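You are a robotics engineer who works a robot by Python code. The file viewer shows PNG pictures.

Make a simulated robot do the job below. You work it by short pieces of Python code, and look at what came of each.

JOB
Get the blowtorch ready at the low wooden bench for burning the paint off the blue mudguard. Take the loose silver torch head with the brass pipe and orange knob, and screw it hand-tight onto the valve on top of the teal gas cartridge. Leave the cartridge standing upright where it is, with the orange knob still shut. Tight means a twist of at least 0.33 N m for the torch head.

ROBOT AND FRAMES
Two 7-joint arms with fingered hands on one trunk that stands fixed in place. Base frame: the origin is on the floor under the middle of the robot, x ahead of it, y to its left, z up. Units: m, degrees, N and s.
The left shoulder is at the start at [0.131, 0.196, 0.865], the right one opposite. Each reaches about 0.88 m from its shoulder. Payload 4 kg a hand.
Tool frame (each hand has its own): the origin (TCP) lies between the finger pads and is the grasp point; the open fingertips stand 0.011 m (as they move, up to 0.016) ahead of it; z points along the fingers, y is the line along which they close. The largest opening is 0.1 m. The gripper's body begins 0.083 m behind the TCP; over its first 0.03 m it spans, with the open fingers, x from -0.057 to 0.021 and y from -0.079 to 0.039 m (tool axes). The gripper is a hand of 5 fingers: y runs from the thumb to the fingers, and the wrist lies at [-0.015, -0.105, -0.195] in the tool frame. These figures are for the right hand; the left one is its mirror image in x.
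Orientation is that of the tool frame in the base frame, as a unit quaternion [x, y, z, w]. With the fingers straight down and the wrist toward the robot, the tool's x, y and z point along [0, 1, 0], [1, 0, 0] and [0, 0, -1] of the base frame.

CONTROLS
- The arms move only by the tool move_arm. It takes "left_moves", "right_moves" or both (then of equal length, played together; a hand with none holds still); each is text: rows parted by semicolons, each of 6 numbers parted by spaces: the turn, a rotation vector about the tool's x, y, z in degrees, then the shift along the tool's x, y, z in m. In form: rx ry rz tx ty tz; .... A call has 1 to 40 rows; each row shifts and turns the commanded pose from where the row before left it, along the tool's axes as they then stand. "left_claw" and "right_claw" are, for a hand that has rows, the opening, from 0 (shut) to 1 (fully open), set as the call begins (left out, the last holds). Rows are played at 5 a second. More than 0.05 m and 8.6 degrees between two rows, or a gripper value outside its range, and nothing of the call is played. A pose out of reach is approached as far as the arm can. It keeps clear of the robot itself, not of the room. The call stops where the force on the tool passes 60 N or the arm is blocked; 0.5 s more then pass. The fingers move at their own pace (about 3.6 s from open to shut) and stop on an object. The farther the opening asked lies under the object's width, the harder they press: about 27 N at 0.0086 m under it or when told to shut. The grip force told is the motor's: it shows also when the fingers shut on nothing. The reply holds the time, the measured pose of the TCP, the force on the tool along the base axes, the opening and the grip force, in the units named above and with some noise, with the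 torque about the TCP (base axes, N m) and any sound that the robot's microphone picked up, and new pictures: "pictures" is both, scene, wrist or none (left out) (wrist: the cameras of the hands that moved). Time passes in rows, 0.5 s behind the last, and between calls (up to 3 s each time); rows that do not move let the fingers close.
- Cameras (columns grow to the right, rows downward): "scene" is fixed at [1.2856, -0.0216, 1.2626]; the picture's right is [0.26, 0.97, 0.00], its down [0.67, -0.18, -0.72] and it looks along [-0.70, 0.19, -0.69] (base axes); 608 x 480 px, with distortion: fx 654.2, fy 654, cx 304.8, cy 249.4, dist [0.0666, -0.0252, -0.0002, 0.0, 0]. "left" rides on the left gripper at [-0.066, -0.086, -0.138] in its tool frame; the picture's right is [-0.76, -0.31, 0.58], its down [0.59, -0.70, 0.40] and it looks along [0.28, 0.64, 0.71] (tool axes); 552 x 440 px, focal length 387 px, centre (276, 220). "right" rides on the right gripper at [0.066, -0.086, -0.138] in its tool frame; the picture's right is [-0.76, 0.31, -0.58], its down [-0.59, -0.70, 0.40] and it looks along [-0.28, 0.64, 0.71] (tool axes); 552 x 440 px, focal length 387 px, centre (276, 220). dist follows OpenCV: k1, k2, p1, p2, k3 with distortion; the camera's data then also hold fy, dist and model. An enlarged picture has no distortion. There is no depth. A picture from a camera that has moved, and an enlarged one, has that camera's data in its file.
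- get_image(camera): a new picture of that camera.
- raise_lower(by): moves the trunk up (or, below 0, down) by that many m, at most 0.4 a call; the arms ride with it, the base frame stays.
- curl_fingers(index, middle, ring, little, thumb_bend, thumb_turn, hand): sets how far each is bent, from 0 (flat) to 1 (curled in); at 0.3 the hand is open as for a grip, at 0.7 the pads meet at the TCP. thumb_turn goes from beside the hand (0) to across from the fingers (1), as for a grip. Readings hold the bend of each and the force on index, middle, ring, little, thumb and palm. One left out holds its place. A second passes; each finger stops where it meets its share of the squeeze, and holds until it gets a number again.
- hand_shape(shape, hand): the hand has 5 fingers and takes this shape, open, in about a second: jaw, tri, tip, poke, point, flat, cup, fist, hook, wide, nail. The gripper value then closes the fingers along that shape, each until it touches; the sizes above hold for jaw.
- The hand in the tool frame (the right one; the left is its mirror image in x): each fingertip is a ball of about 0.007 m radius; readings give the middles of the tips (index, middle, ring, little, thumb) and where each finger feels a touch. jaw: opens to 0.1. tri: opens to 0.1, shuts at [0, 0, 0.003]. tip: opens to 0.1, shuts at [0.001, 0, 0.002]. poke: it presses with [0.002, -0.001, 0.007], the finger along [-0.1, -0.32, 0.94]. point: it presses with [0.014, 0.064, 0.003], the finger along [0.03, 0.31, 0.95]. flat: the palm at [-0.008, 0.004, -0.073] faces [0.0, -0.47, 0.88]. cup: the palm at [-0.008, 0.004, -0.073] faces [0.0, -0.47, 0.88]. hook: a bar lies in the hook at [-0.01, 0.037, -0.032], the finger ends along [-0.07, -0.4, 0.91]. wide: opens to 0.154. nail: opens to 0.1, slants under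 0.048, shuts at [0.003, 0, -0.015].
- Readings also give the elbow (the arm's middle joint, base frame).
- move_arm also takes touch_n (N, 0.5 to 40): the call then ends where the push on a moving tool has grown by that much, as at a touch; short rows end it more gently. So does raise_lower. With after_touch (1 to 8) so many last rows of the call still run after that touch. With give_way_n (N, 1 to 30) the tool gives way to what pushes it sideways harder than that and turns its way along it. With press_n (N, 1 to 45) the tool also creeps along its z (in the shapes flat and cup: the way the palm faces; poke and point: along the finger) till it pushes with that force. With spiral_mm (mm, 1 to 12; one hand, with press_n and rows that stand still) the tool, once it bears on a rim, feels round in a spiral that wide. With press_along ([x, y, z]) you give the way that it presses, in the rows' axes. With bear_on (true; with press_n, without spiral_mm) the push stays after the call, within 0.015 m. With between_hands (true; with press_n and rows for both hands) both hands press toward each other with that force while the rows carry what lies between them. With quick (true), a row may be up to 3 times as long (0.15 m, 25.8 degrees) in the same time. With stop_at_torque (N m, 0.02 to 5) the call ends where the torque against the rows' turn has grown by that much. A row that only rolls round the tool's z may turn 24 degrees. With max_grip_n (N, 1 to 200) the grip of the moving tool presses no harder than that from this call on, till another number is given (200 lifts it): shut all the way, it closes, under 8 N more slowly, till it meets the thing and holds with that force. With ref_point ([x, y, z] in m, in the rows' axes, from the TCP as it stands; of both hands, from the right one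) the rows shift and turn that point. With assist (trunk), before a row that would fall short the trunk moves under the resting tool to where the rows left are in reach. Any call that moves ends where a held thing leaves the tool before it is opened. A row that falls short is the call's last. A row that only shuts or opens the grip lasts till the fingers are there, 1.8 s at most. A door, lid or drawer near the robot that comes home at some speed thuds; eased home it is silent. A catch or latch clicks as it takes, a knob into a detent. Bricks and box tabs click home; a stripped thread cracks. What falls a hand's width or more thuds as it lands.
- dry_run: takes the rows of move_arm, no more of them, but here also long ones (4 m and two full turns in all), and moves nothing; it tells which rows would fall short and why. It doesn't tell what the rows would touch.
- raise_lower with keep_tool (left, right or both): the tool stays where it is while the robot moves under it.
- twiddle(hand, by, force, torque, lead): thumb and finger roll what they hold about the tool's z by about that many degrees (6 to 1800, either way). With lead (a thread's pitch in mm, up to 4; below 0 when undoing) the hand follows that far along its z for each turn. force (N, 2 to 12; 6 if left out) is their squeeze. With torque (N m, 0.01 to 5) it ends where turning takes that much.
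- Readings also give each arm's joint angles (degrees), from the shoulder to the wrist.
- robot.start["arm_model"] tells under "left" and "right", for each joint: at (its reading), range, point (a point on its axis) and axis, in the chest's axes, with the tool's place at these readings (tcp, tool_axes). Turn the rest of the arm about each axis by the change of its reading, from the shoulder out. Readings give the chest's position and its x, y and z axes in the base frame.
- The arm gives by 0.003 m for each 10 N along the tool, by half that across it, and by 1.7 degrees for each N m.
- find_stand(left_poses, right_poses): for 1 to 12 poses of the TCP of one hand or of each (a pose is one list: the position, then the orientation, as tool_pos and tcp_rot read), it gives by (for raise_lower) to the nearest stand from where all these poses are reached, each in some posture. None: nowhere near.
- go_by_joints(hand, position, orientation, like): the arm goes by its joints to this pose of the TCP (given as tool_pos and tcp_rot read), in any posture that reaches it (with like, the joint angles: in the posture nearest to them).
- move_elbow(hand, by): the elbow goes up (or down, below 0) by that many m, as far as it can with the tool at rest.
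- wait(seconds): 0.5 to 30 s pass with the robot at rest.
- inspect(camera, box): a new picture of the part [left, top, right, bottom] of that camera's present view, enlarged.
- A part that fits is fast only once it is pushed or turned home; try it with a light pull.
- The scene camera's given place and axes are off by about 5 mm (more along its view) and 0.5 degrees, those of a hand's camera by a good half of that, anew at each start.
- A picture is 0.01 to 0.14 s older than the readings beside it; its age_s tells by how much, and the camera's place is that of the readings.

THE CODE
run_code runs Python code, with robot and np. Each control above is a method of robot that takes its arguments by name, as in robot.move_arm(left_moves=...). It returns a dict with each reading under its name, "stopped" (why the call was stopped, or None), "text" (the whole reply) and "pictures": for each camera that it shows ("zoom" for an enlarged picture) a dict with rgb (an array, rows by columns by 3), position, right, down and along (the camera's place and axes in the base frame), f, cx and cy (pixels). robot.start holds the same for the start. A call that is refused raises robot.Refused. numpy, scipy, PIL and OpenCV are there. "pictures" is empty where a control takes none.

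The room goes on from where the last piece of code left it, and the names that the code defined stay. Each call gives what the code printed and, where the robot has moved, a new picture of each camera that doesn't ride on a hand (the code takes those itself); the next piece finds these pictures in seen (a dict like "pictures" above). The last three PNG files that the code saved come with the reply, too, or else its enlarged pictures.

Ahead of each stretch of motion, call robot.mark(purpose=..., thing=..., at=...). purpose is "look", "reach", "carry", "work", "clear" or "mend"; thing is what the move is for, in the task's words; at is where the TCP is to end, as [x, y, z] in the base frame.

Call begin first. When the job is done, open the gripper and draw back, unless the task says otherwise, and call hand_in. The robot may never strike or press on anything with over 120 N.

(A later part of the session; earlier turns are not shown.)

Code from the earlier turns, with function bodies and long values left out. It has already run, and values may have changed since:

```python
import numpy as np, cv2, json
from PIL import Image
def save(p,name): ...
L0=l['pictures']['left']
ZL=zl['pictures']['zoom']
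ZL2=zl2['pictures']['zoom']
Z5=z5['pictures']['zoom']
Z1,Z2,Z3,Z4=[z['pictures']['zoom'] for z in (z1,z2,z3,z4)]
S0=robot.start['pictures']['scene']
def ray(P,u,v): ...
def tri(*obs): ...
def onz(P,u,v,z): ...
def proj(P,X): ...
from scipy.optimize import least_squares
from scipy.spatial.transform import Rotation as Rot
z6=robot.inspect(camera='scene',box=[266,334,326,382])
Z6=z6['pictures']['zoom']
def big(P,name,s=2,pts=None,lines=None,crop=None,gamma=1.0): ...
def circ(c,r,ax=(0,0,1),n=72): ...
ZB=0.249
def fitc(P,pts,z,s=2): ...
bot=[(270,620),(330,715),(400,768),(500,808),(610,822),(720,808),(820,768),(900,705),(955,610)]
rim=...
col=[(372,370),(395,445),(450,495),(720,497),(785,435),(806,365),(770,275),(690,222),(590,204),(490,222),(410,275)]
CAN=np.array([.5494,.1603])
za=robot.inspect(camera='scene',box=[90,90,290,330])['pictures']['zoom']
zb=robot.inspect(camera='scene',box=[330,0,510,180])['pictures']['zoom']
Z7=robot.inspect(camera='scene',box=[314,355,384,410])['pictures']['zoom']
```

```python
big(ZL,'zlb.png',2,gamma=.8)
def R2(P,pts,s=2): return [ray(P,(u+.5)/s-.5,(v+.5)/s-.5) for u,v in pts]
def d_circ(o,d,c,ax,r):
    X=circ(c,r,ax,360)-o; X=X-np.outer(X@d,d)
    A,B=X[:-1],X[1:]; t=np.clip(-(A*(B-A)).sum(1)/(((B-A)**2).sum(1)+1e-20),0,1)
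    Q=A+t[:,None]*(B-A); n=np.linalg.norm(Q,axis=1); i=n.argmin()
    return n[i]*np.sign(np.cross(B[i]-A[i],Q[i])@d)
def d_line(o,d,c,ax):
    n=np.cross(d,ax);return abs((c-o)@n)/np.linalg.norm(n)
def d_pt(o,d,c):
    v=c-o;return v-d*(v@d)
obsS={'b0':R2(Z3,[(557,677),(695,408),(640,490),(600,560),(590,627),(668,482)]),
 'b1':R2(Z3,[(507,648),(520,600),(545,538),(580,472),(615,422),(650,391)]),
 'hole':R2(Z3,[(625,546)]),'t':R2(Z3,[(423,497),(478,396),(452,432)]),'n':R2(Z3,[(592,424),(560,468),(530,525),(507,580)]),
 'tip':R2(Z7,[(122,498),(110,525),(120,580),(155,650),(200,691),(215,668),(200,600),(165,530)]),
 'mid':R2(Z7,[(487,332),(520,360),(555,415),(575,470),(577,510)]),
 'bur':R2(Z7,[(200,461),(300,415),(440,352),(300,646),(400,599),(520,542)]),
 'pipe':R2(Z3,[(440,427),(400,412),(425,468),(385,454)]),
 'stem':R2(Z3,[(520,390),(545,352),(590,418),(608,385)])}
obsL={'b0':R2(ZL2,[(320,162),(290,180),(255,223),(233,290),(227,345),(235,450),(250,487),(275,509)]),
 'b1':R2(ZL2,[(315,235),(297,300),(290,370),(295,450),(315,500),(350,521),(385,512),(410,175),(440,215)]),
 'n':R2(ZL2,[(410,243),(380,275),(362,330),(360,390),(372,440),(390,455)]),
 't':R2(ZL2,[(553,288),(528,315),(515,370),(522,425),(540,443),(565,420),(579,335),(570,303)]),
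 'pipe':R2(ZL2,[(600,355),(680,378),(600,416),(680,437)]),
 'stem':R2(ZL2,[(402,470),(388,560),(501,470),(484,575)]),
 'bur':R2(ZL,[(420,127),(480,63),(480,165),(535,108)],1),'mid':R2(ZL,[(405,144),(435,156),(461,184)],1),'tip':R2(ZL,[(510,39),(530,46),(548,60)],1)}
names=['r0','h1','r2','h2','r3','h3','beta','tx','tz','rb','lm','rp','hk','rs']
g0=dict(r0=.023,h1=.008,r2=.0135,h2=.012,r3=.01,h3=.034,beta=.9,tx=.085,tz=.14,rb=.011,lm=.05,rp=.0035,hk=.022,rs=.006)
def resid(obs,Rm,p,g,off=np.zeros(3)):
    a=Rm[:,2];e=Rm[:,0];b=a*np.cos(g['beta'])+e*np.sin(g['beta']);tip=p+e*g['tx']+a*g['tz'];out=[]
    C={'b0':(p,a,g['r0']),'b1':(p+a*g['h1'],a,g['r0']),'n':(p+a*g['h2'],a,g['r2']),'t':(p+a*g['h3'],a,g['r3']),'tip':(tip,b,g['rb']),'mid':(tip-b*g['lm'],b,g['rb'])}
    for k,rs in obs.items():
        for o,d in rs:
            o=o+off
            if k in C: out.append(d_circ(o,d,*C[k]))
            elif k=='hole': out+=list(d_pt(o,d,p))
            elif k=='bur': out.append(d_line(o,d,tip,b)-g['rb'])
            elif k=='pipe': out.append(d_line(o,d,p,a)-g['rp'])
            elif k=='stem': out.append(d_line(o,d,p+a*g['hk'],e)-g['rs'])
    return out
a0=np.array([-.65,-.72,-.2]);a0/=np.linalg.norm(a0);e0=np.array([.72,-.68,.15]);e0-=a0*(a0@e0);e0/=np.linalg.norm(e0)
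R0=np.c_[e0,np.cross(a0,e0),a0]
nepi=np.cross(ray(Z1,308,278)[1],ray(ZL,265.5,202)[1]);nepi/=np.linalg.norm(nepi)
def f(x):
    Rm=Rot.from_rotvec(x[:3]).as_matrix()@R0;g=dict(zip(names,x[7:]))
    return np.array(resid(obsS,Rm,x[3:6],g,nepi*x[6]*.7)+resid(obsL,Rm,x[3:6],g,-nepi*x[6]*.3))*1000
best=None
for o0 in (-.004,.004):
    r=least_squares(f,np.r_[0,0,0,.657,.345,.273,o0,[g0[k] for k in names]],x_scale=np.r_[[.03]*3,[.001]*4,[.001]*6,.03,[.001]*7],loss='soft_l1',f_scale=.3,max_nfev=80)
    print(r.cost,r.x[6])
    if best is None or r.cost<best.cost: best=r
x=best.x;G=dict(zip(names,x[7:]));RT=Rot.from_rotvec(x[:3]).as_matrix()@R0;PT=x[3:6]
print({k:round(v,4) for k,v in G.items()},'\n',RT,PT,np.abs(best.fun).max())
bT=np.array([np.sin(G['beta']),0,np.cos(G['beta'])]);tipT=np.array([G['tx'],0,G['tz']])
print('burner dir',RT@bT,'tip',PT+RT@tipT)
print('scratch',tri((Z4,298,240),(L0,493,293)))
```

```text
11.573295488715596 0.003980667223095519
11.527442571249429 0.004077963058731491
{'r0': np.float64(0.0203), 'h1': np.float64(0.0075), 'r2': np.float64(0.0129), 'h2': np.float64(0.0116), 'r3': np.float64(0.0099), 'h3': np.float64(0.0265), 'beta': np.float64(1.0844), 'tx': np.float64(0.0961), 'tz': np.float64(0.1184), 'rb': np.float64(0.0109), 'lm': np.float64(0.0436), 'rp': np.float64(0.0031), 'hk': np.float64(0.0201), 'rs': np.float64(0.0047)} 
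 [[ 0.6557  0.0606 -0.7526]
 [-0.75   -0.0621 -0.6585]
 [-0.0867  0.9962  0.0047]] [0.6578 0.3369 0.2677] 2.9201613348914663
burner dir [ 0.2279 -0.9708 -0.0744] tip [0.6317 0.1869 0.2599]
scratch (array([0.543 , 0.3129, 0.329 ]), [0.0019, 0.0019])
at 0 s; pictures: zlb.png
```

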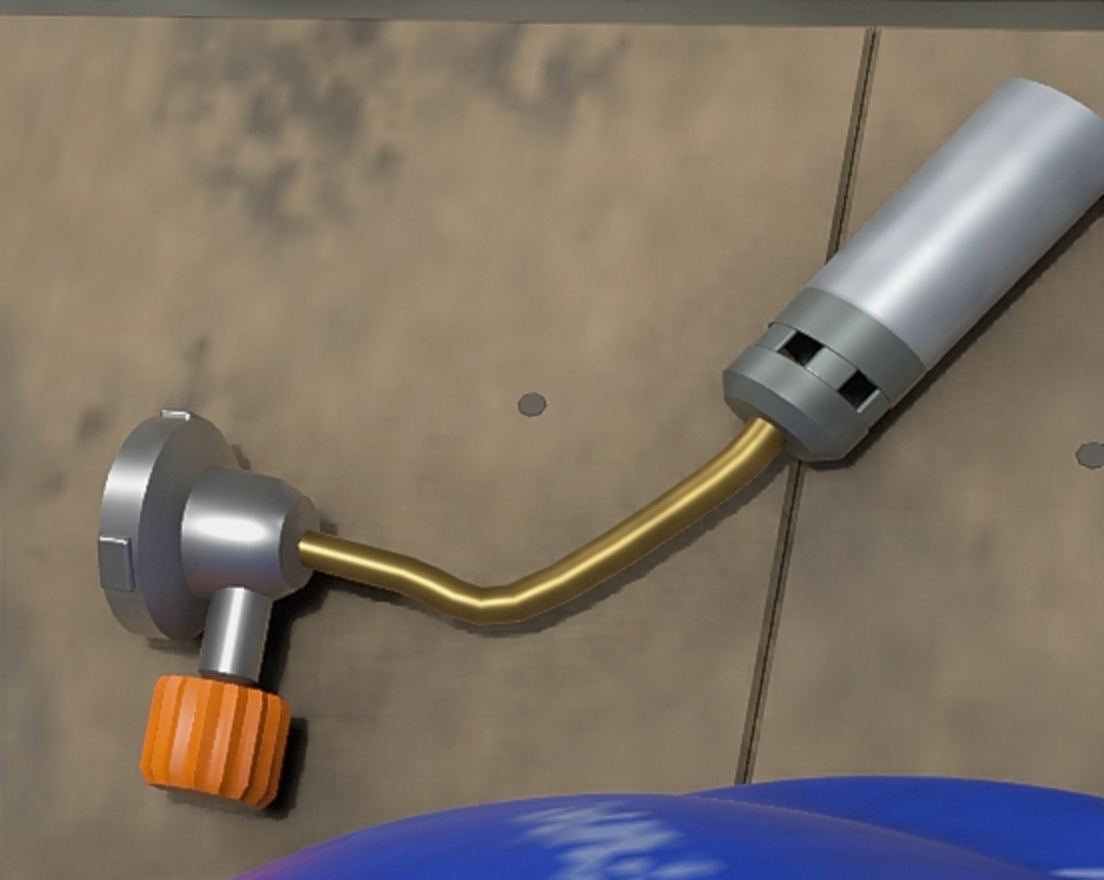

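```python
names=['r0','h1','r2','h2','r3','h3','beta','tx','tz','rb','lm','hk','rs','ak','by']
def resid(obs,Rm,p,g,off=np.zeros(3),det=False):
    a=Rm[:,2];e=Rm[:,0];b=a*np.cos(g['beta'])+e*np.sin(g['beta'])+Rm[:,1]*g['by'];b=b/np.linalg.norm(b);tip=p+e*g['tx']+a*g['tz'];out=[];D={}
    C={'b0':(p,a,g['r0']),'b1':(p+a*g['h1'],a,g['r0']),'n':(p+a*g['h2'],a,g['r2']),'t':(p+a*g['h3'],a,g['r3']),'tip':(tip,b,g['rb']),'mid':(tip-b*g['lm'],b,g['rb'])}
    kd=-e*np.cos(g['ak'])+Rm[:,1]*np.sin(g['ak'])
    for k,rs in obs.items():
        n0=len(out)
        for o,d in rs:
            o=o+off
            if k in C: out.append(d_circ(o,d,*C[k]))
            elif k=='hole': out+=list(d_pt(o,d,p))
            elif k=='bur': out.append(d_line(o,d,tip,b)-g['rb'])
            elif k=='stem': out.append(d_line(o,d,p+a*g['hk'],kd)-g['rs'])
        D[k]=np.round(np.array(out[n0:])*1000,2)
    return D if det else out
def f(x):
    Rm=Rot.from_rotvec(x[:3]).as_matrix()@RT0;g=dict(zip(names,x[7:]))
    return np.array(resid(obsS,Rm,x[3:6],g,nepi*x[6]*.7)+resid(obsL,Rm,x[3:6],g,-nepi*x[6]*.3)+[g['by']*.01])*1000
RT0=RT.copy();G.update(ak=0,by=0)
r=least_squares(f,np.r_[0,0,0,PT,.004,[G[k] for k in names]],x_scale=np.r_[[.03]*3,[.001]*4,[.001]*6,.03,[.001]*6,.03,.03],loss='soft_l1',f_scale=.3,max_nfev=80)
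x=r.x;G=dict(zip(names,map(float,x[7:])));RT=Rot.from_rotvec(x[:3]).as_matrix()@RT0;PT=x[3:6];OFF=x[6]
print(r.cost,OFF,{k:round(v,4) for k,v in G.items()},'\n',RT,PT)
print(resid(obsS,RT,PT,G,nepi*OFF*.7,True));print(resid(obsL,RT,PT,G,-nepi*OFF*.3,True))
def tlines(Rm,p,g=None):
    g=g or G
    a=Rm[:,2];e=Rm[:,0];b=a*np.cos(g['beta'])+e*np.sin(g['beta'])+Rm[:,1]*g['by'];b/=np.linalg.norm(b);tip=p+e*g['tx']+a*g['tz']
    kd=-e*np.cos(g['ak'])+Rm[:,1]*np.sin(g['ak'])
    return [circ(p,g['r0'],a),circ(p,.0045,a),circ(p+a*g['h1'],g['r0'],a),circ(p+a*g['h2'],g['r2'],a),circ(p+a*g['h3'],g['r3'],a),circ(tip,g['rb'],b),circ(tip-b*g['lm'],g['rb'],b),circ(tip-b*.0625,g['rb'],b),circ(p+a*g['hk']+kd*.028,.012,kd),circ(p+a*g['hk']+kd*.046,.012,kd),np.array([p,p+a*.06])]
big(Z1,'o1.png',2,lines=tlines(RT,PT-nepi*OFF*.7));big(ZL,'o2.png',2,lines=tlines(RT,PT+nepi*OFF*.3))
```

```text
1.9164661103683012 0.0038427284928087093 {'r0': 0.0198, 'h1': 0.0071, 'r2': 0.0119, 'h2': 0.011, 'r3': 0.0082, 'h3': 0.0261, 'beta': 1.0669, 'tx': 0.0954, 'tz': 0.118, 'rb': 0.0107, 'lm': 0.0442, 'hk': 0.0179, 'rs': 0.0048, 'ak': -0.4104, 'by': 0.1622} 
 [[ 0.6496  0.2201 -0.7277]
 [-0.7314 -0.0806 -0.6772]
 [-0.2077  0.9721  0.1086]] [0.6561 0.3364 0.2685]
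{'b0': array([ 0.28,  0.25, -0.11,  0.1 , -0.19, -0.26]), 'b1': array([-0.05,  0.02,  0.53,  0.58,  0.05,  0.2 ]), 'hole': array([-0.34,  0.12,  0.26]), 't': array([-0.09, -0.17, -0.29]), 'n': array([-0.17,  0.  , -0.07,  0.19]), 'tip': array([-0.05,  0.1 , -0.  ,  0.1 ,  0.  , -0.09, -0.01, -0.17]), 'mid': array([-0.03,  0.24,  0.06, -0.19, -0.41]), 'bur': array([ 0.08,  0.07, -0.09,  0.09,  0.09,  0.04]), 'pipe': array([], dtype=float64), 'stem': array([-0.09,  0.03,  0.16, -0.3 ])}
{'b0': array([ 0.2 ,  0.32, -0.17, -0.13,  0.06, -0.08, -0.19,  0.04]), 'b1': array([-0.24,  0.  ,  0.12, -0.13, -0.19,  0.25,  0.09,  0.24,  0.06]), 'n': array([ 0.01,  0.05,  0.03,  0.1 , -0.12,  0.04]), 't': array([-0.33,  0.  ,  0.1 ,  0.11, -0.07,  0.04,  0.09,  0.07]), 'pipe': array([], dtype=float64), 'stem': array([ 0.11, -0.03, -0.  ,  0.07]), 'bur': array([-0.77, -0.55, -0.05, -0.05]), 'mid': array([-0.19,  0.57, -0.02]), 'tip': array([ 0.27,  0.53, -0.03])}
at 0 s; pictures: o1.png, o2.png
```

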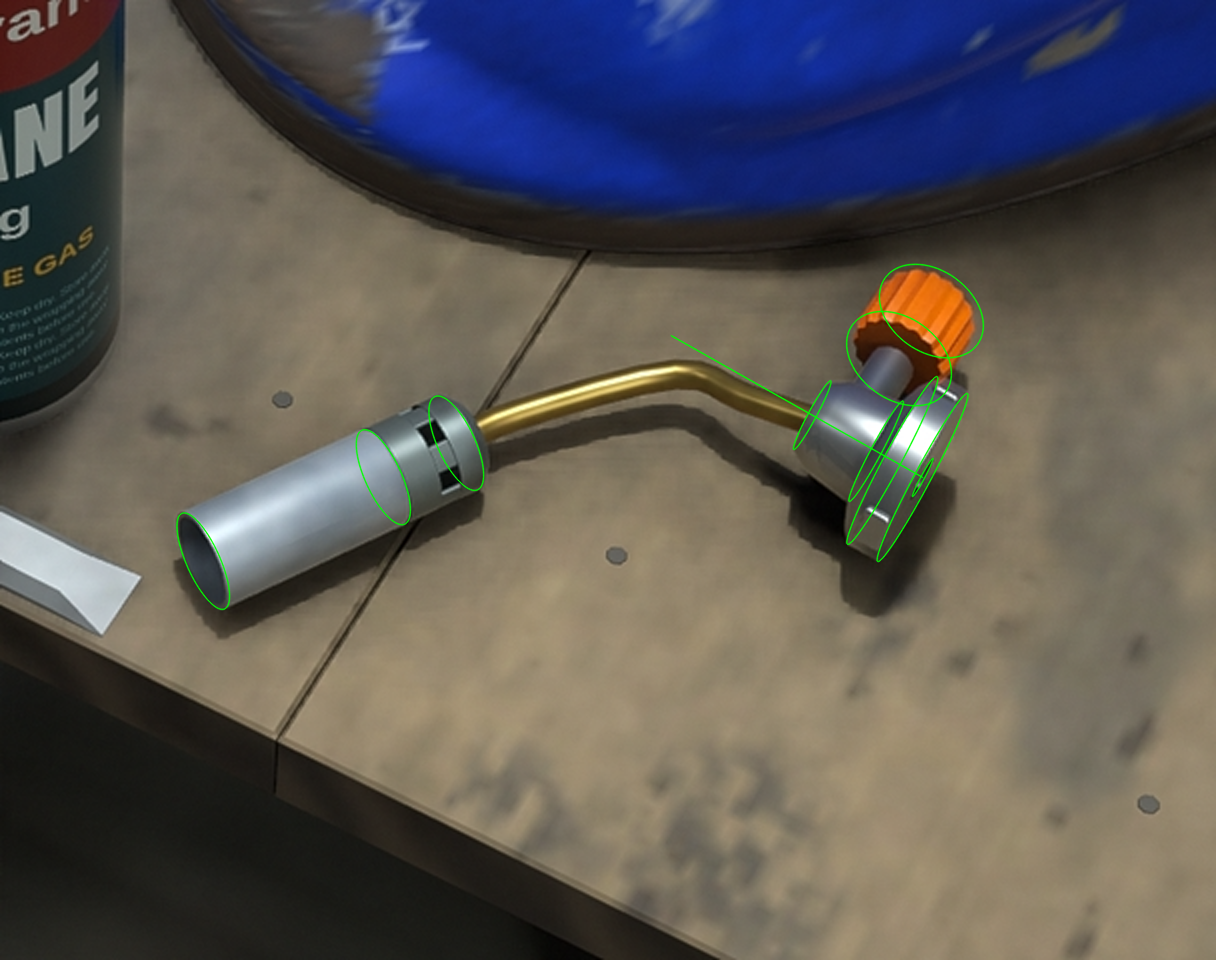

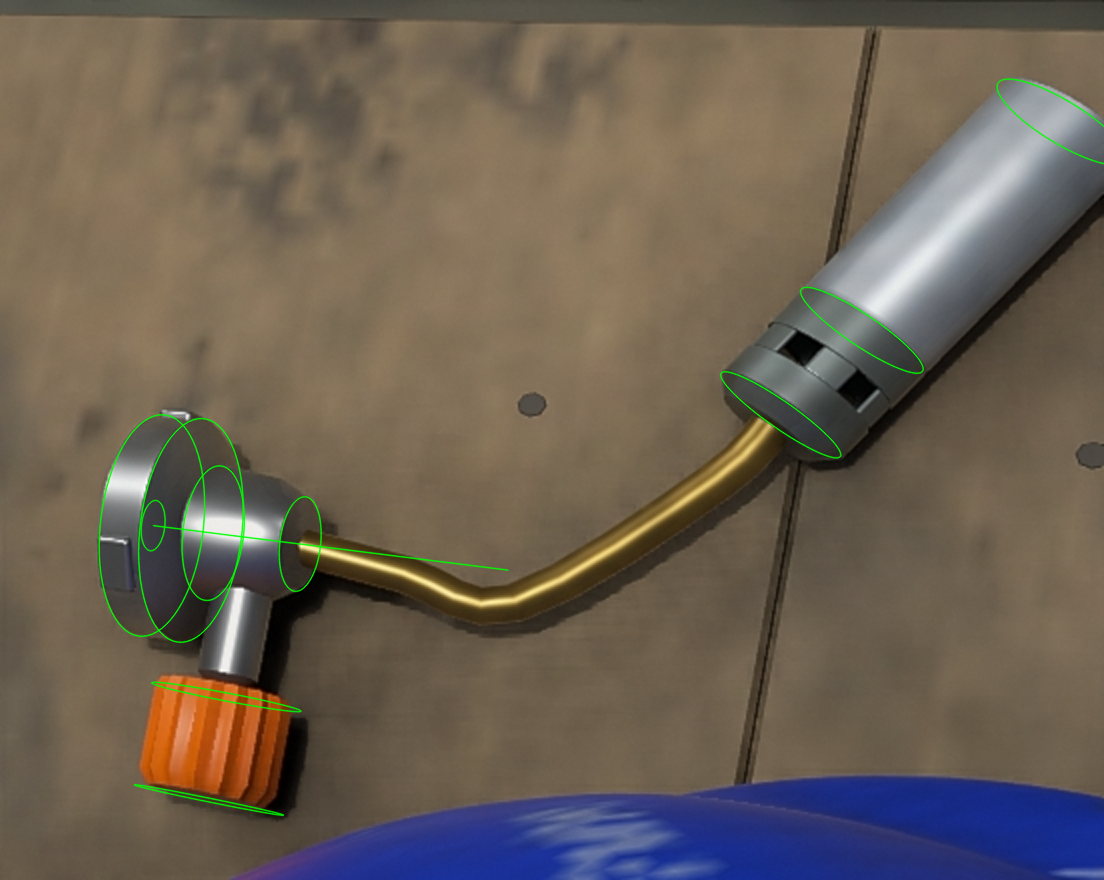

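```python
ST=robot.start
def pose(st,h): return Rot.from_quat(st[h+'_tcp_rot']).as_matrix(),np.array(st[h+'_tool_pos'])
j7=np.array([0,.6017,.7987]);WR=np.array([-.015,-.105,-.195])
def onplane(P,u,v,R,p,x):
    o,d=ray(P,u,v);o=R.T@(o-p);d=R.T@d;return o+d*(x-o[0])/d[0]
Rl,pl=pose(ST,'left');Rr,pr=pose(ST,'right')
for n,uv in dict(mcp=(672,618),pip=(682,765),dip=(688,840),tip=(690,895)).items(): print(n,onplane(zb,uv[0]/2,uv[1]/2,Rl,pl,-.008))
def hl(R,p,s):
    m=np.array([s,1,1]);Ls=[]
    for t,r in ((.05,.034),(.075,.037),(.095,.034)): Ls.append(circ((WR+j7*t)*m,r,j7))
    c=np.array([.066,-.086,-.138]);al=np.array([-.28,.64,.71])
    for t in (0,.035): Ls.append(circ((c-al*t)*m,.015,al*m))
    Ls=[p+L@R.T for L in Ls]
    w=p+R@(WR*m);Ls.append(circ(w,.052,w-S0['position']))
    for t in ST[('right' if s>0 else 'left')+'_fingertips']:
        w=p+R@np.array(t);Ls.append(circ(w,.007,w-S0['position']))
    return Ls
big(za,'o1.png',2,lines=hl(Rr,pr,1));big(zb,'o2.png',2,lines=hl(Rl,pl,-1),gamma=.7)
ZM=robot.inspect(camera='left',box=[330,263,552,440])['pictures']['zoom'];big(ZM,'o3.png',2)
```

```text
mcp [-0.008   0.0264 -0.0718]
pip [-0.008   0.0456 -0.0353]
dip [-0.008   0.0561 -0.0168]
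tip [-0.008   0.0625 -0.002 ]
at 0 s; pictures: o1.png, o2.png, o3.png
```

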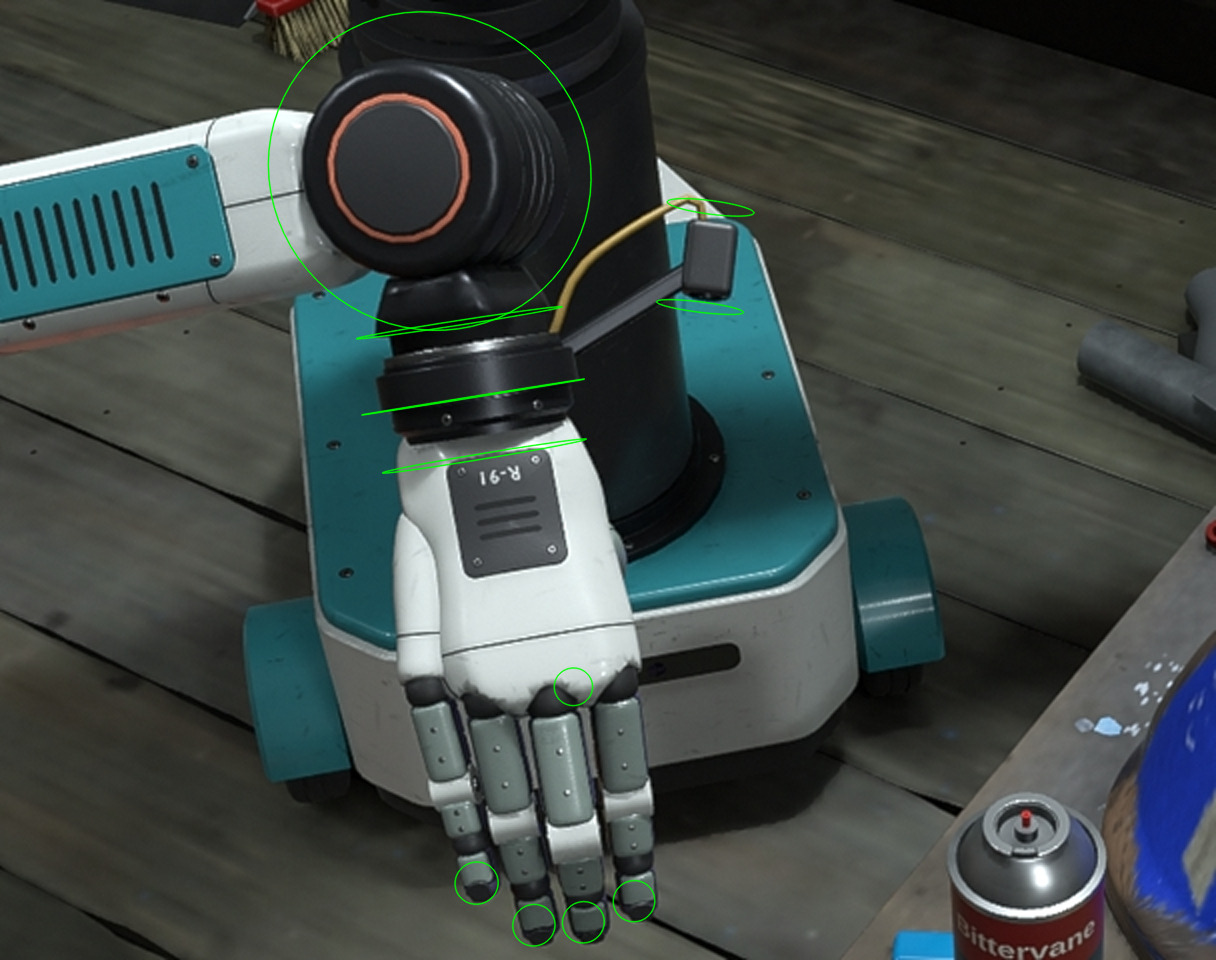

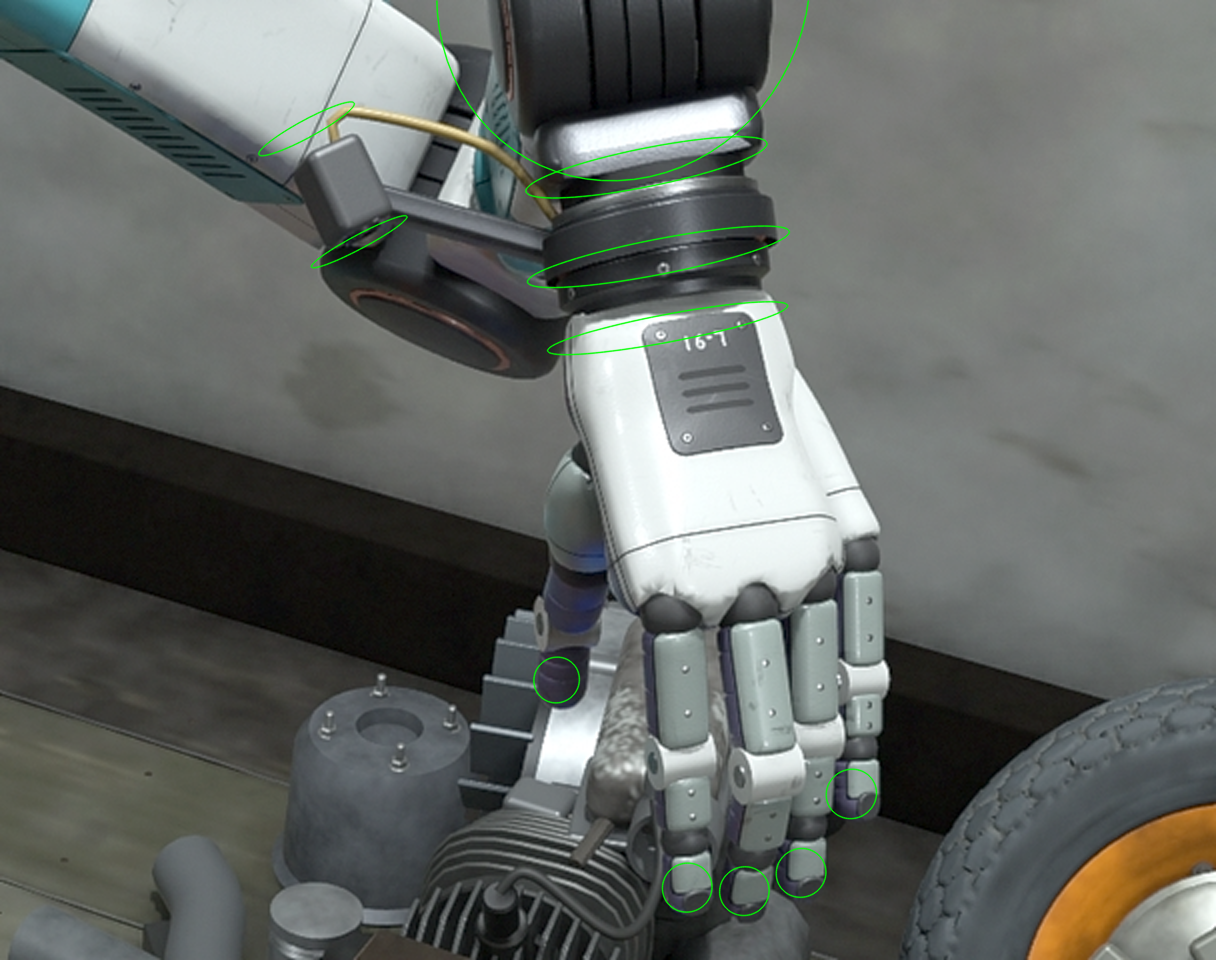

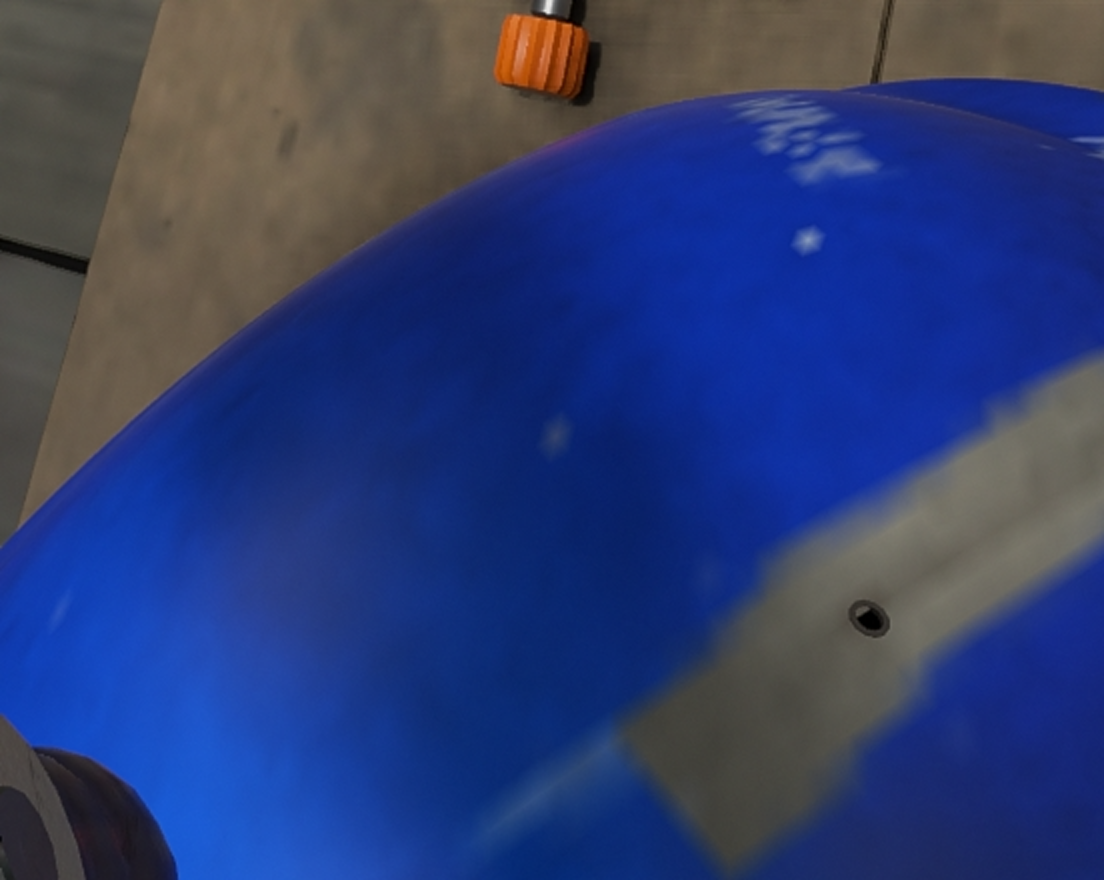

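```python
print('hole2',tri((Z4,311,145),(ZM,434.5,309)),'dot',tri((Z4,297,204),(ZM,404,120)),'tape end',tri((Z4,339,128),(ZM,309,364)))
Z=np.array([0,0,1.])
def unit(v): v=np.array(v,float);return v/np.linalg.norm(v)
def Rv(ax,deg): return Rot.from_rotvec(unit(ax)*np.radians(deg)).as_matrix()
bT=unit([np.sin(G['beta']),G['by'],np.cos(G['beta'])]);tipT=np.array([G['tx'],0,G['tz']])
bW=RT@bT;tipW=PT+RT@tipT;print(bW,tipW,tipW-.0625*bW)
def seg(a,b,r,n=5): return [np.r_[np.array(a)+(np.array(b)-np.array(a))*t,r] for t in np.linspace(0,1,n)]
def hand_sph(s,op=.045):
    h=op/2+.007;c=np.array([.066,-.086,-.138]);al=np.array([-.28,.64,.71])
    D={'wrist':[np.r_[WR,.048]],'flange':seg(WR+j7*.04,WR+j7*.085,.034),'cam':seg(c-al*.005,c-al*.028,.012),'brk':seg(c-al*.01,WR+j7*.07,.008,8),
       'palm':sum([seg([x,-.045,-.115],[x,.02,-.072],.02) for x in (.003,-.017,-.037)],[]),
       'thumb':seg([.003,-.035,-.095],[.002,-h-.008,-.045],.016)+seg([.002,-h-.008,-.045],[0,-h,.005],.009),
       'fing':sum([seg([x,.025,-.07],[x,h+.004,-.028],.009)+seg([x,h+.004,-.028],[x,h,.004],.008) for x in (.008,-.011,-.028,-.046)],[])}
    return {k:np.array(v)*[s,1,1,1] for k,v in D.items()}
def d_can(X):
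    r=np.linalg.norm(X[:,:2]-CAN,axis=1);out=[]
    for R_,h in ((.0345,.41),(.027,.42),(.019,.431),(.003,.437)):
        dr,dz=r-R_,X[:,2]-h;out.append(np.where((dr<0)&(dz<0),np.maximum(dr,dz),np.hypot(np.maximum(dr,0),np.maximum(dz,0))))
    return np.min(out,0)
def clear(R,p,s,op=.045): return {k:round(float((d_can(p+v[:,:3]@R.T)-v[:,3]).min()),3) for k,v in hand_sph(s,op).items()}
def graspR(th,ph):
    x=-unit([bW[0],bW[1],0]);z=-Z;R=np.c_[x,np.cross(z,x),z]
    return Rv(R[:,1],ph)@Rv(x,th)@R
for th in (10,15,18,21,25):
  for ph in (0,7,14):
    R=graspR(th,ph);p=tipW-.042*bW+Z*.004
    print(th,ph,R[:,2],clear(R,p,-1))
```

```text
hole2 (array([0.4523, 0.3557, 0.4028]), [0.0034, 0.0034]) dot (array([0.5161, 0.3218, 0.3662]), [0.0014, 0.0014]) tape end (array([0.451 , 0.3953, 0.4222]), [0.0012, 0.0012])
[ 0.2499 -0.9679  0.0279] [0.6322 0.1867 0.2615] [0.6166 0.2472 0.2598]
10 0 [-0.1681 -0.0434 -0.9848] {'wrist': 0.015, 'flange': 0.009, 'cam': -0.008, 'brk': -0.006, 'palm': 0.022, 'thumb': 0.023, 'fing': 0.079}
10 7 [-0.1981  0.0728 -0.9775] {'wrist': 0.001, 'flange': -0.004, 'cam': -0.001, 'brk': -0.005, 'palm': 0.014, 'thumb': 0.019, 'fing': 0.079}
10 14 [-0.2277  0.1873 -0.9556] {'wrist': -0.009, 'flange': -0.015, 'cam': 0.014, 'brk': -0.004, 'palm': 0.01, 'thumb': 0.016, 'fing': 0.08}
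15 0 [-0.2506 -0.0647 -0.9659] {'wrist': 0.024, 'flange': 0.019, 'cam': 0.004, 'brk': 0.007, 'palm': 0.031, 'thumb': 0.026, 'fing': 0.078}
15 7 [-0.28    0.0493 -0.9587] {'wrist': 0.01, 'flange': 0.006, 'cam': 0.008, 'brk': 0.006, 'palm': 0.024, 'thumb': 0.023, 'fing': 0.079}
15 14 [-0.309   0.1615 -0.9372] {'wrist': 0.002, 'flange': -0.003, 'cam': 0.022, 'brk': 0.009, 'palm': 0.02, 'thumb': 0.019, 'fing': 0.079}
18 0 [-0.2992 -0.0773 -0.9511] {'wrist': 0.03, 'flange': 0.025, 'cam': 0.011, 'brk': 0.015, 'palm': 0.036, 'thumb': 0.028, 'fing': 0.078}
18 7 [-0.3282  0.035  -0.944 ] {'wrist': 0.017, 'flange': 0.013, 'cam': 0.015, 'brk': 0.014, 'palm': 0.03, 'thumb': 0.025, 'fing': 0.078}
18 14 [-0.3567  0.1455 -0.9228] {'wrist': 0.008, 'flange': 0.005, 'cam': 0.027, 'brk': 0.018, 'palm': 0.026, 'thumb': 0.022, 'fing': 0.079}
21 0 [-0.347  -0.0896 -0.9336] {'wrist': 0.037, 'flange': 0.031, 'cam': 0.018, 'brk': 0.023, 'palm': 0.042, 'thumb': 0.031, 'fing': 0.077}
21 7 [-0.3754  0.0206 -0.9266] {'wrist': 0.025, 'flange': 0.02, 'cam': 0.022, 'brk': 0.022, 'palm': 0.036, 'thumb': 0.027, 'fing': 0.077}
21 14 [-0.4035  0.1291 -0.9058] {'wrist': 0.016, 'flange': 0.013, 'cam': 0.033, 'brk': 0.026, 'palm': 0.033, 'thumb': 0.024, 'fing': 0.078}
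25 0 [-0.4092 -0.1057 -0.9063] {'wrist': 0.047, 'flange': 0.04, 'cam': 0.028, 'brk': 0.033, 'palm': 0.05, 'thumb': 0.031, 'fing': 0.076}
25 7 [-0.4368  0.0013 -0.8996] {'wrist': 0.035, 'flange': 0.03, 'cam': 0.032, 'brk': 0.033, 'palm': 0.044, 'thumb': 0.03, 'fing': 0.077}
25 14 [-0.464   0.1066 -0.8794] {'wrist': 0.028, 'flange': 0.023, 'cam': 0.042, 'brk': 0.036, 'palm': 0.041, 'thumb': 0.028, 'fing': 0.077}
at 0 s; pictures: none, as the robot has not moved
```

```python
from scipy.spatial.transform import Slerp
AM=ST['arm_model']
def fk(h,q,st=None,full=False):
    st=st or ST;M=AM[h];C=np.array(st['chest axes']).T;c=np.array(st['chest position'])
    R=np.eye(3);t=np.zeros(3);pts=[];axs=[]
    for i in range(7):
        P=np.array(M['point'][i]);a=unit(M['axis'][i]);pts.append(c+C@(R@P+t));axs.append(C@R@a)
        th=np.radians(q[i]-M['at'][i]);K=np.array([[0,-a[2],a[1]],[a[2],0,-a[0]],[-a[1],a[0],0]]);Ri=np.eye(3)+np.sin(th)*K+(1-np.cos(th))*K@K
        t=t+R@(P-Ri@P);R=R@Ri
    Rt=C@R@np.array(M['tool_axes']).T;pt=c+C@(R@np.array(M['tcp'])+t)
    return (Rt,pt,np.array(pts),np.array(axs)) if full else (Rt,pt)
print(fk('left',ST['left_joint angles']))
def ik(h,R,p,q0,st=None,it=30,k=.08):
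    q=np.array(q0,float);rg=np.array(AM[h]['range']);mid=rg.mean(1);hw=(rg[:,1]-rg[:,0])/2
    for i in range(it):
        Rt,pt,P,A=fk(h,q,st,True);e=np.r_[p-pt,.3*Rot.from_matrix(R@Rt.T).as_rotvec()]
        J=np.r_[np.cross(A,pt-P).T,.3*A.T];Ji=J.T@np.linalg.inv(J@J.T+1e-5*np.eye(6));dq=Ji@e
        if i<6: dq+=(np.eye(7)-Ji@J)@(-k*((q-mid)/hw)**5)
        elif np.linalg.norm(e)<1e-5: break
        q=np.clip(q+np.clip(np.degrees(dq),-10,10),rg[:,0]+1,rg[:,1]-1)
    return q,np.linalg.norm(e)
def interp(A,B,dp=.04,dr=8.,n=None,ease=False):
    ang=np.degrees(Rot.from_matrix(A[0].T@B[0]).magnitude());d=np.linalg.norm(B[1]-A[1])
    n=n or max(1,int(np.ceil(max(ang/dr,d/dp))));s=Slerp([0,1],Rot.from_matrix([A[0],B[0]]));ts=np.linspace(0,1,n+1)[1:]
    if ease: ts=np.clip(.5*ts+.5*(3*ts**2-2*ts**3),0,1)
    return [(s(t).as_matrix(),A[1]+(B[1]-A[1])*t) for t in ts]
def rows(A,path):
    out=[]
    for B in path:
        rv=np.degrees(Rot.from_matrix(A[0].T@B[0]).as_rotvec());t=A[0].T@(B[1]-A[1])
        out.append(' '.join(['%.4f'%v for v in rv]+['%.6f'%v for v in t]));A=B
    return '; '.join(out)
def about(P,c,deg,dz=0):
    Q=Rv(Z,deg);c=np.array([c[0],c[1],0]);return Q@P[0],c+Q@(P[1]-c)+Z*dz
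def upright(Rg,pg,az,z=.43,RT_=None,PT_=None):
    RT_=RT if RT_ is None else RT_;PT_=PT if PT_ is None else PT_
    R=RT_.T@Rg;p=RT_.T@(pg-PT_)+np.r_[CAN,z];w=p+R@(WR*[-1,1,1])
    return about((R,p),CAN,az-np.degrees(np.arctan2(w[1]-CAN[1],w[0]-CAN[0])))
Rg=graspR(20,5);pg=tipW-.042*bW+Z*.004
q=ST['left_joint angles'];A=pose(ST,'left')
W=[(Rg,pg+[.04,.03,.15]),(Rg,pg),(Rg,pg+[.03,.03,.2]),upright(Rg,pg,280,.46)]+[upright(Rg,pg,az) for az in range(280,40,-20)]
for B in W:
    for P in interp(A,B): q,e=ik('left',*P,q)
    A=B;F=fk('left',q,full=True);print(np.round(q),round(e,4),'tcp',B[1],'elbow',F[2][3],'wrist',F[2][5])
print(robot.dry_run(left_moves=rows(pose(ST,'left'),W))['text'])
```

```text
(array([[-0.0009,  1.    , -0.0001],
       [ 1.    ,  0.0009, -0.0013],
       [-0.0014, -0.0001, -1.    ]]), array([0.4864, 0.3906, 0.657 ]))
[ 59.  31. -39.  77.  30. -83.  38.] 0.0 tcp [0.6617 0.2573 0.4144] elbow [0.3333 0.3561 0.6367] wrist [0.6316 0.2453 0.634 ]
[ 52.  24. -45.  62.  23. -64.  43.] 0.0 tcp [0.6217 0.2273 0.2644] elbow [0.3106 0.3143 0.596 ] wrist [0.5916 0.2153 0.484 ]
[ 63.  36. -42.  86.  36. -89.  43.] 0.0 tcp [0.6517 0.2573 0.4644] elbow [0.3356 0.383  0.6606] wrist [0.6216 0.2453 0.684 ]
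[ 108.   -1. -134.   72.  108. -114.  -26.] 0.0001 tcp [0.4916 0.1524 0.5584] elbow [0.4717 0.1704 0.8209] wrist [ 0.5852 -0.0416  0.6124]
[ 103.   -1. -133.   67.  104. -114.  -27.] 0.0 tcp [0.4916 0.1524 0.5284] elbow [0.4664 0.1662 0.7923] wrist [ 0.5852 -0.0416  0.5824]
[ 106.    1. -135.   84.   91. -111.  -28.] 0.0 tcp [0.4924 0.1727 0.5284] elbow [0.4702 0.1792 0.8074] wrist [ 0.514  -0.0416  0.5824]
[ 109.    3. -139.   99.   76. -109.  -29.] 0.0 tcp [0.5    0.1914 0.5284] elbow [0.4727 0.1916 0.8211] wrist [ 0.447  -0.0173  0.5824]
[ 110.    6. -144.  112.   57. -109.  -32.] 0.0 tcp [0.5137 0.2064 0.5284] elbow [0.473  0.2142 0.828 ] wrist [0.3925 0.0284 0.5824]
[ 107.   18. -146.  121.   27. -112.  -46.] 0.0 tcp [0.5316 0.2159 0.5284] elbow [0.4595 0.2851 0.812 ] wrist [0.3568 0.09   0.5824]
[ 102.   38. -141.  126.   -9. -101.  -72.] 0.0 tcp [0.5517 0.2186 0.5284] elbow [0.4028 0.3939 0.7904] wrist [0.3444 0.1602 0.5825]
[  92.   58. -128.  124.  -31.  -70.  -90.] 0.0 tcp [0.5715 0.2143 0.5284] elbow [0.3128 0.4759 0.7801] wrist [0.3567 0.2303 0.5825]
[  85.   68. -114.  117.  -45.  -37.  -91.] 0.0 tcp [0.5886 0.2035 0.5284] elbow [0.2641 0.5029 0.7834] wrist [0.3923 0.292  0.5825]
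[  70.   69.  -90.  106. -106.   -9.  -42.] 0.0 tcp [0.601  0.1875 0.5284] elbow [0.2445 0.5046 0.7628] wrist [0.4467 0.3378 0.5824]
[ 105.   57. -132.   92. -144.  -31.    2.] 0.0 tcp [0.6072 0.1682 0.5284] elbow [0.3316 0.4722 0.8191] wrist [0.5136 0.3622 0.5824]
[ 108.   44. -140.   75. -156.  -52.   12.] 0.0 tcp [0.6064 0.1479 0.5284] elbow [0.3876 0.4221 0.8249] wrist [0.5849 0.3623 0.5823]
[ 106.   32. -143.   57. -163.  -73.   14.] 0.0 tcp [0.5988 0.1292 0.5284] elbow [0.4279 0.3609 0.8073] wrist [0.6518 0.338  0.5823]
left hand would fall short: row 4, 5, 6, 7, 8, 9, 10, 11, 12, 13 (row 4: the arm would meet the other arm; short by 0.059 m and 35.0 degrees; another posture of the arm reaches the last pose; with assist the robot looks for a place from which the rows are in reach)
left fingertips at the last pose, as now bent (base frame): [[0.62, 0.106, 0.484], [0.605, 0.108, 0.475], [0.594, 0.118, 0.466], [0.591, 0.144, 0.46], [0.577, 0.147, 0.58]]
at 0 s; pictures: scene
```

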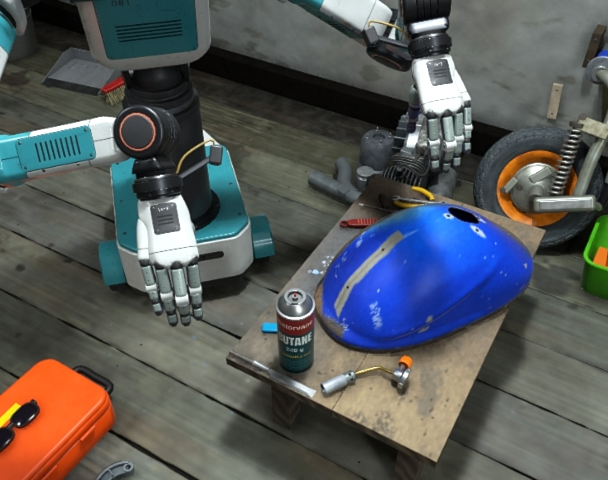

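```python
def holdpose(az,z=.365,back=0.,depth=.015):
    zt=np.array([np.cos(np.radians(az)),np.sin(np.radians(az)),0]);R=np.c_[Z,np.cross(zt,Z),zt]
    return R,np.r_[CAN,z]+zt*(depth-back)
for az in (70,90):
    q=ST['right_joint angles'];A=pose(ST,'right')
    for B in (holdpose(az,back=.13),holdpose(az)):
        for P in interp(A,B): q,e=ik('right',*P,q)
        A=B;F=fk('right',q,full=True);print(az,np.round(q),round(e,4),'tcp',B[1],'elbow',F[2][3],'wrist',F[2][5])
    for a0 in (280,260,240):
        W=[(Rg,pg+[.04,.03,.15]),(Rg,pg),(Rg,pg+[.03,.03,.2]),upright(Rg,pg,a0,.46)]+[upright(Rg,pg,a) for a in range(a0,40,-20)]
        WRt=[holdpose(az,back=.13)]*3+[holdpose(az)]*(len(W)-3)
        print(a0,robot.dry_run(left_moves=rows(pose(ST,'left'),W),right_moves=rows(pose(ST,'right'),WRt))['text'])
```

```text
70 [  28.   20.  -60.   73. -129.  -36. -118.] 0.0 tcp [0.5101 0.0522 0.365 ] elbow [ 0.178  -0.2912  0.5372] wrist [ 0.3445 -0.0949  0.35  ]
70 [  39.    2.  -68.   53. -120.  -39. -124.] 0.0 tcp [0.5545 0.1744 0.365 ] elbow [ 0.2413 -0.1819  0.5391] wrist [0.389  0.0272 0.35  ]
280 right hand would fall short: row 1, 2, 3 (row 1: joint 5 at its end (1 is at the shoulder); short by 0.174 m and 63.0 degrees; another posture of the arm reaches the last pose; with assist the robot looks for a place from which the rows are in reach)
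left fingertips at the last pose, as now bent (base frame): [[0.62, 0.106, 0.484], [0.605, 0.108, 0.475], [0.594, 0.118, 0.466], [0.591, 0.144, 0.46], [0.577, 0.147, 0.58]]
right fingertips at the last pose, as now bent (base frame): [[0.605, 0.156, 0.372], [0.608, 0.159, 0.355], [0.607, 0.155, 0.338], [0.596, 0.137, 0.323], [0.5, 0.197, 0.366]]
260 right hand would fall short: row 1, 2, 3 (row 1: joint 5 at its end (1 is at the shoulder); short by 0.174 m and 63.0 degrees; another posture of the arm reaches the last pose; with assist the robot looks for a place from which the rows are in reach)
left fingertips at the last pose, as now bent (base frame): [[0.62, 0.106, 0.484], [0.605, 0.108, 0.475], [0.594, 0.118, 0.466], [0.591, 0.144, 0.46], [0.577, 0.147, 0.58]]
right fingertips at the last pose, as now bent (base frame): [[0.605, 0.156, 0.372], [0.608, 0.159, 0.355], [0.607, 0.155, 0.338], [0.596, 0.137, 0.323], [0.5, 0.197, 0.366]]
240 right hand would fall short: row 1, 2, 3 (row 1: joint 5 at its end (1 is at the shoulder); short by 0.174 m and 63.0 degrees; another posture of the arm reaches the last pose; with assist the robot looks for a place from which the rows are in reach)
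left fingertips at the last pose, as now bent (base frame): [[0.62, 0.106, 0.484], [0.605, 0.109, 0.475], [0.594, 0.118, 0.466], [0.591, 0.144, 0.46], [0.577, 0.147, 0.58]]
right fingertips at the last pose, as now bent (base frame): [[0.605, 0.156, 0.372], [0.608, 0.159, 0.355], [0.607, 0.155, 0.338], [0.596, 0.137, 0.323], [0.5, 0.197, 0.366]]
90 [  55.   24.  -92.   59. -130.  -45.  -92.] 0.0 tcp [0.5494 0.0453 0.365 ] elbow [ 0.3049 -0.307   0.589 ] wrist [ 0.4442 -0.1496  0.35  ]
90 [  56.    6.  -96.   48. -120.  -43. -100.] 0.0 tcp [0.5494 0.1753 0.365 ] elbow [ 0.3192 -0.2047  0.5767] wrist [ 0.4442 -0.0196  0.35  ]
280 every row is in reach
left fingertips at the last pose, as now bent (base frame): [[0.62, 0.106, 0.484], [0.605, 0.108, 0.475], [0.594, 0.118, 0.466], [0.591, 0.144, 0.46], [0.577, 0.147, 0.58]]
right fingertips at the last pose, as now bent (base frame): [[0.603, 0.175, 0.372], [0.605, 0.179, 0.355], [0.605, 0.175, 0.338], [0.601, 0.154, 0.323], [0.49, 0.178, 0.366]]
260 every row is in reach
left fingertips at the last pose, as now bent (base frame): [[0.62, 0.106, 0.484], [0.605, 0.108, 0.475], [0.594, 0.118, 0.466], [0.591, 0.144, 0.46], [0.577, 0.147, 0.58]]
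right fingertips at the last pose, as now bent (base frame): [[0.603, 0.175, 0.372], [0.605, 0.179, 0.355], [0.605, 0.175, 0.338], [0.601, 0.154, 0.323], [0.49, 0.178, 0.366]]
240 every row is in reach
left fingertips at the last pose, as now bent (base frame): [[0.62, 0.106, 0.484], [0.605, 0.109, 0.475], [0.594, 0.118, 0.466], [0.591, 0.144, 0.46], [0.577, 0.147, 0.58]]
right fingertips at the last pose, as now bent (base frame): [[0.603, 0.175, 0.372], [0.605, 0.179, 0.355], [0.605, 0.175, 0.338], [0.601, 0.154, 0.323], [0.49, 0.178, 0.366]]
at 0 s; pictures: scene
```

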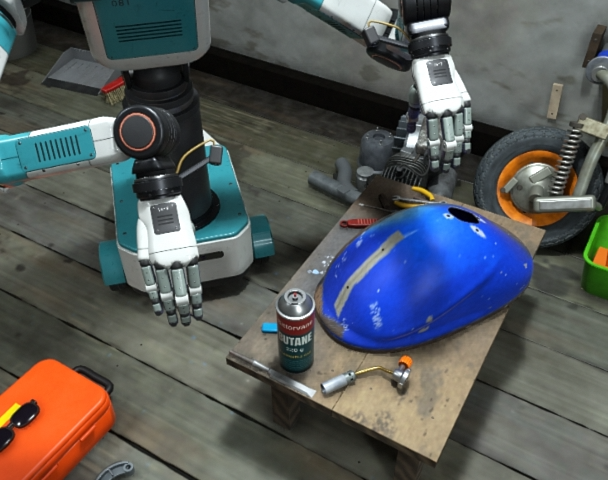

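```python
def show(r,hs=('left','right')):
    print('t',r['time'],'stopped',r['stopped'])
    for h in hs:
        print(h,{k[len(h)+1:]:v for k,v in r.items() if k.startswith(h+'_')})
    print({k:v for k,v in r.items() if not k.startswith(('left_','right_')) and k not in('text','pictures','time','stopped')})
robot.mark(purpose='reach',thing='torch head',at=[0.637,0.233,0.256])
r=robot.curl_fingers(hand='left',index=0.74,middle=0.745,ring=1.0,little=1.0,thumb_bend=0.35)
show(r,['left']);last=r
```

```text
t 1.3 stopped None
left {'tool_pos': [0.488, 0.3917, 0.6564], 'tcp_rot': [0.707, 0.707, 0.0, -0.001], 'force': [0.7, 0.2, -0.3], 'mean force': [0.06, -0.19, 0.13], 'torque': [-0.01, 0.0, 0.0], 'opening': 0.0426, 'grip_force': 0.1, 'shape': 'fingers', 'bend': [0.72, 0.68, 0.71, 0.71, 0.35, 0.99], 'finger forces': [0.0, 0.1, 0.1, 0.0, 0.1, 0.0], 'fingertips': [[-0.0062, 0.0057, 0.001], [0.0107, 0.0109, 0.0032], [0.0289, 0.0066, -0.0011], [0.042, 0.0085, -0.0124], [-0.0002, -0.0512, 0.0038]], 'joint angles': [16.0, 51.6, 29.4, 131.6, 56.7, -93.9, 17.0], 'elbow': [0.1359, 0.4747, 0.6626]}
{'trunk travel left (down, up)': [-0.069, 0.677], 'chest position': [0.1128, -0.0003, 0.8722], 'chest axes': [[0.9265, 0.0, -0.3763], [0.0, 1.0, -0.0001], [0.3763, 0.0001, 0.9265]]}
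at 1 s; pictures: scene
```

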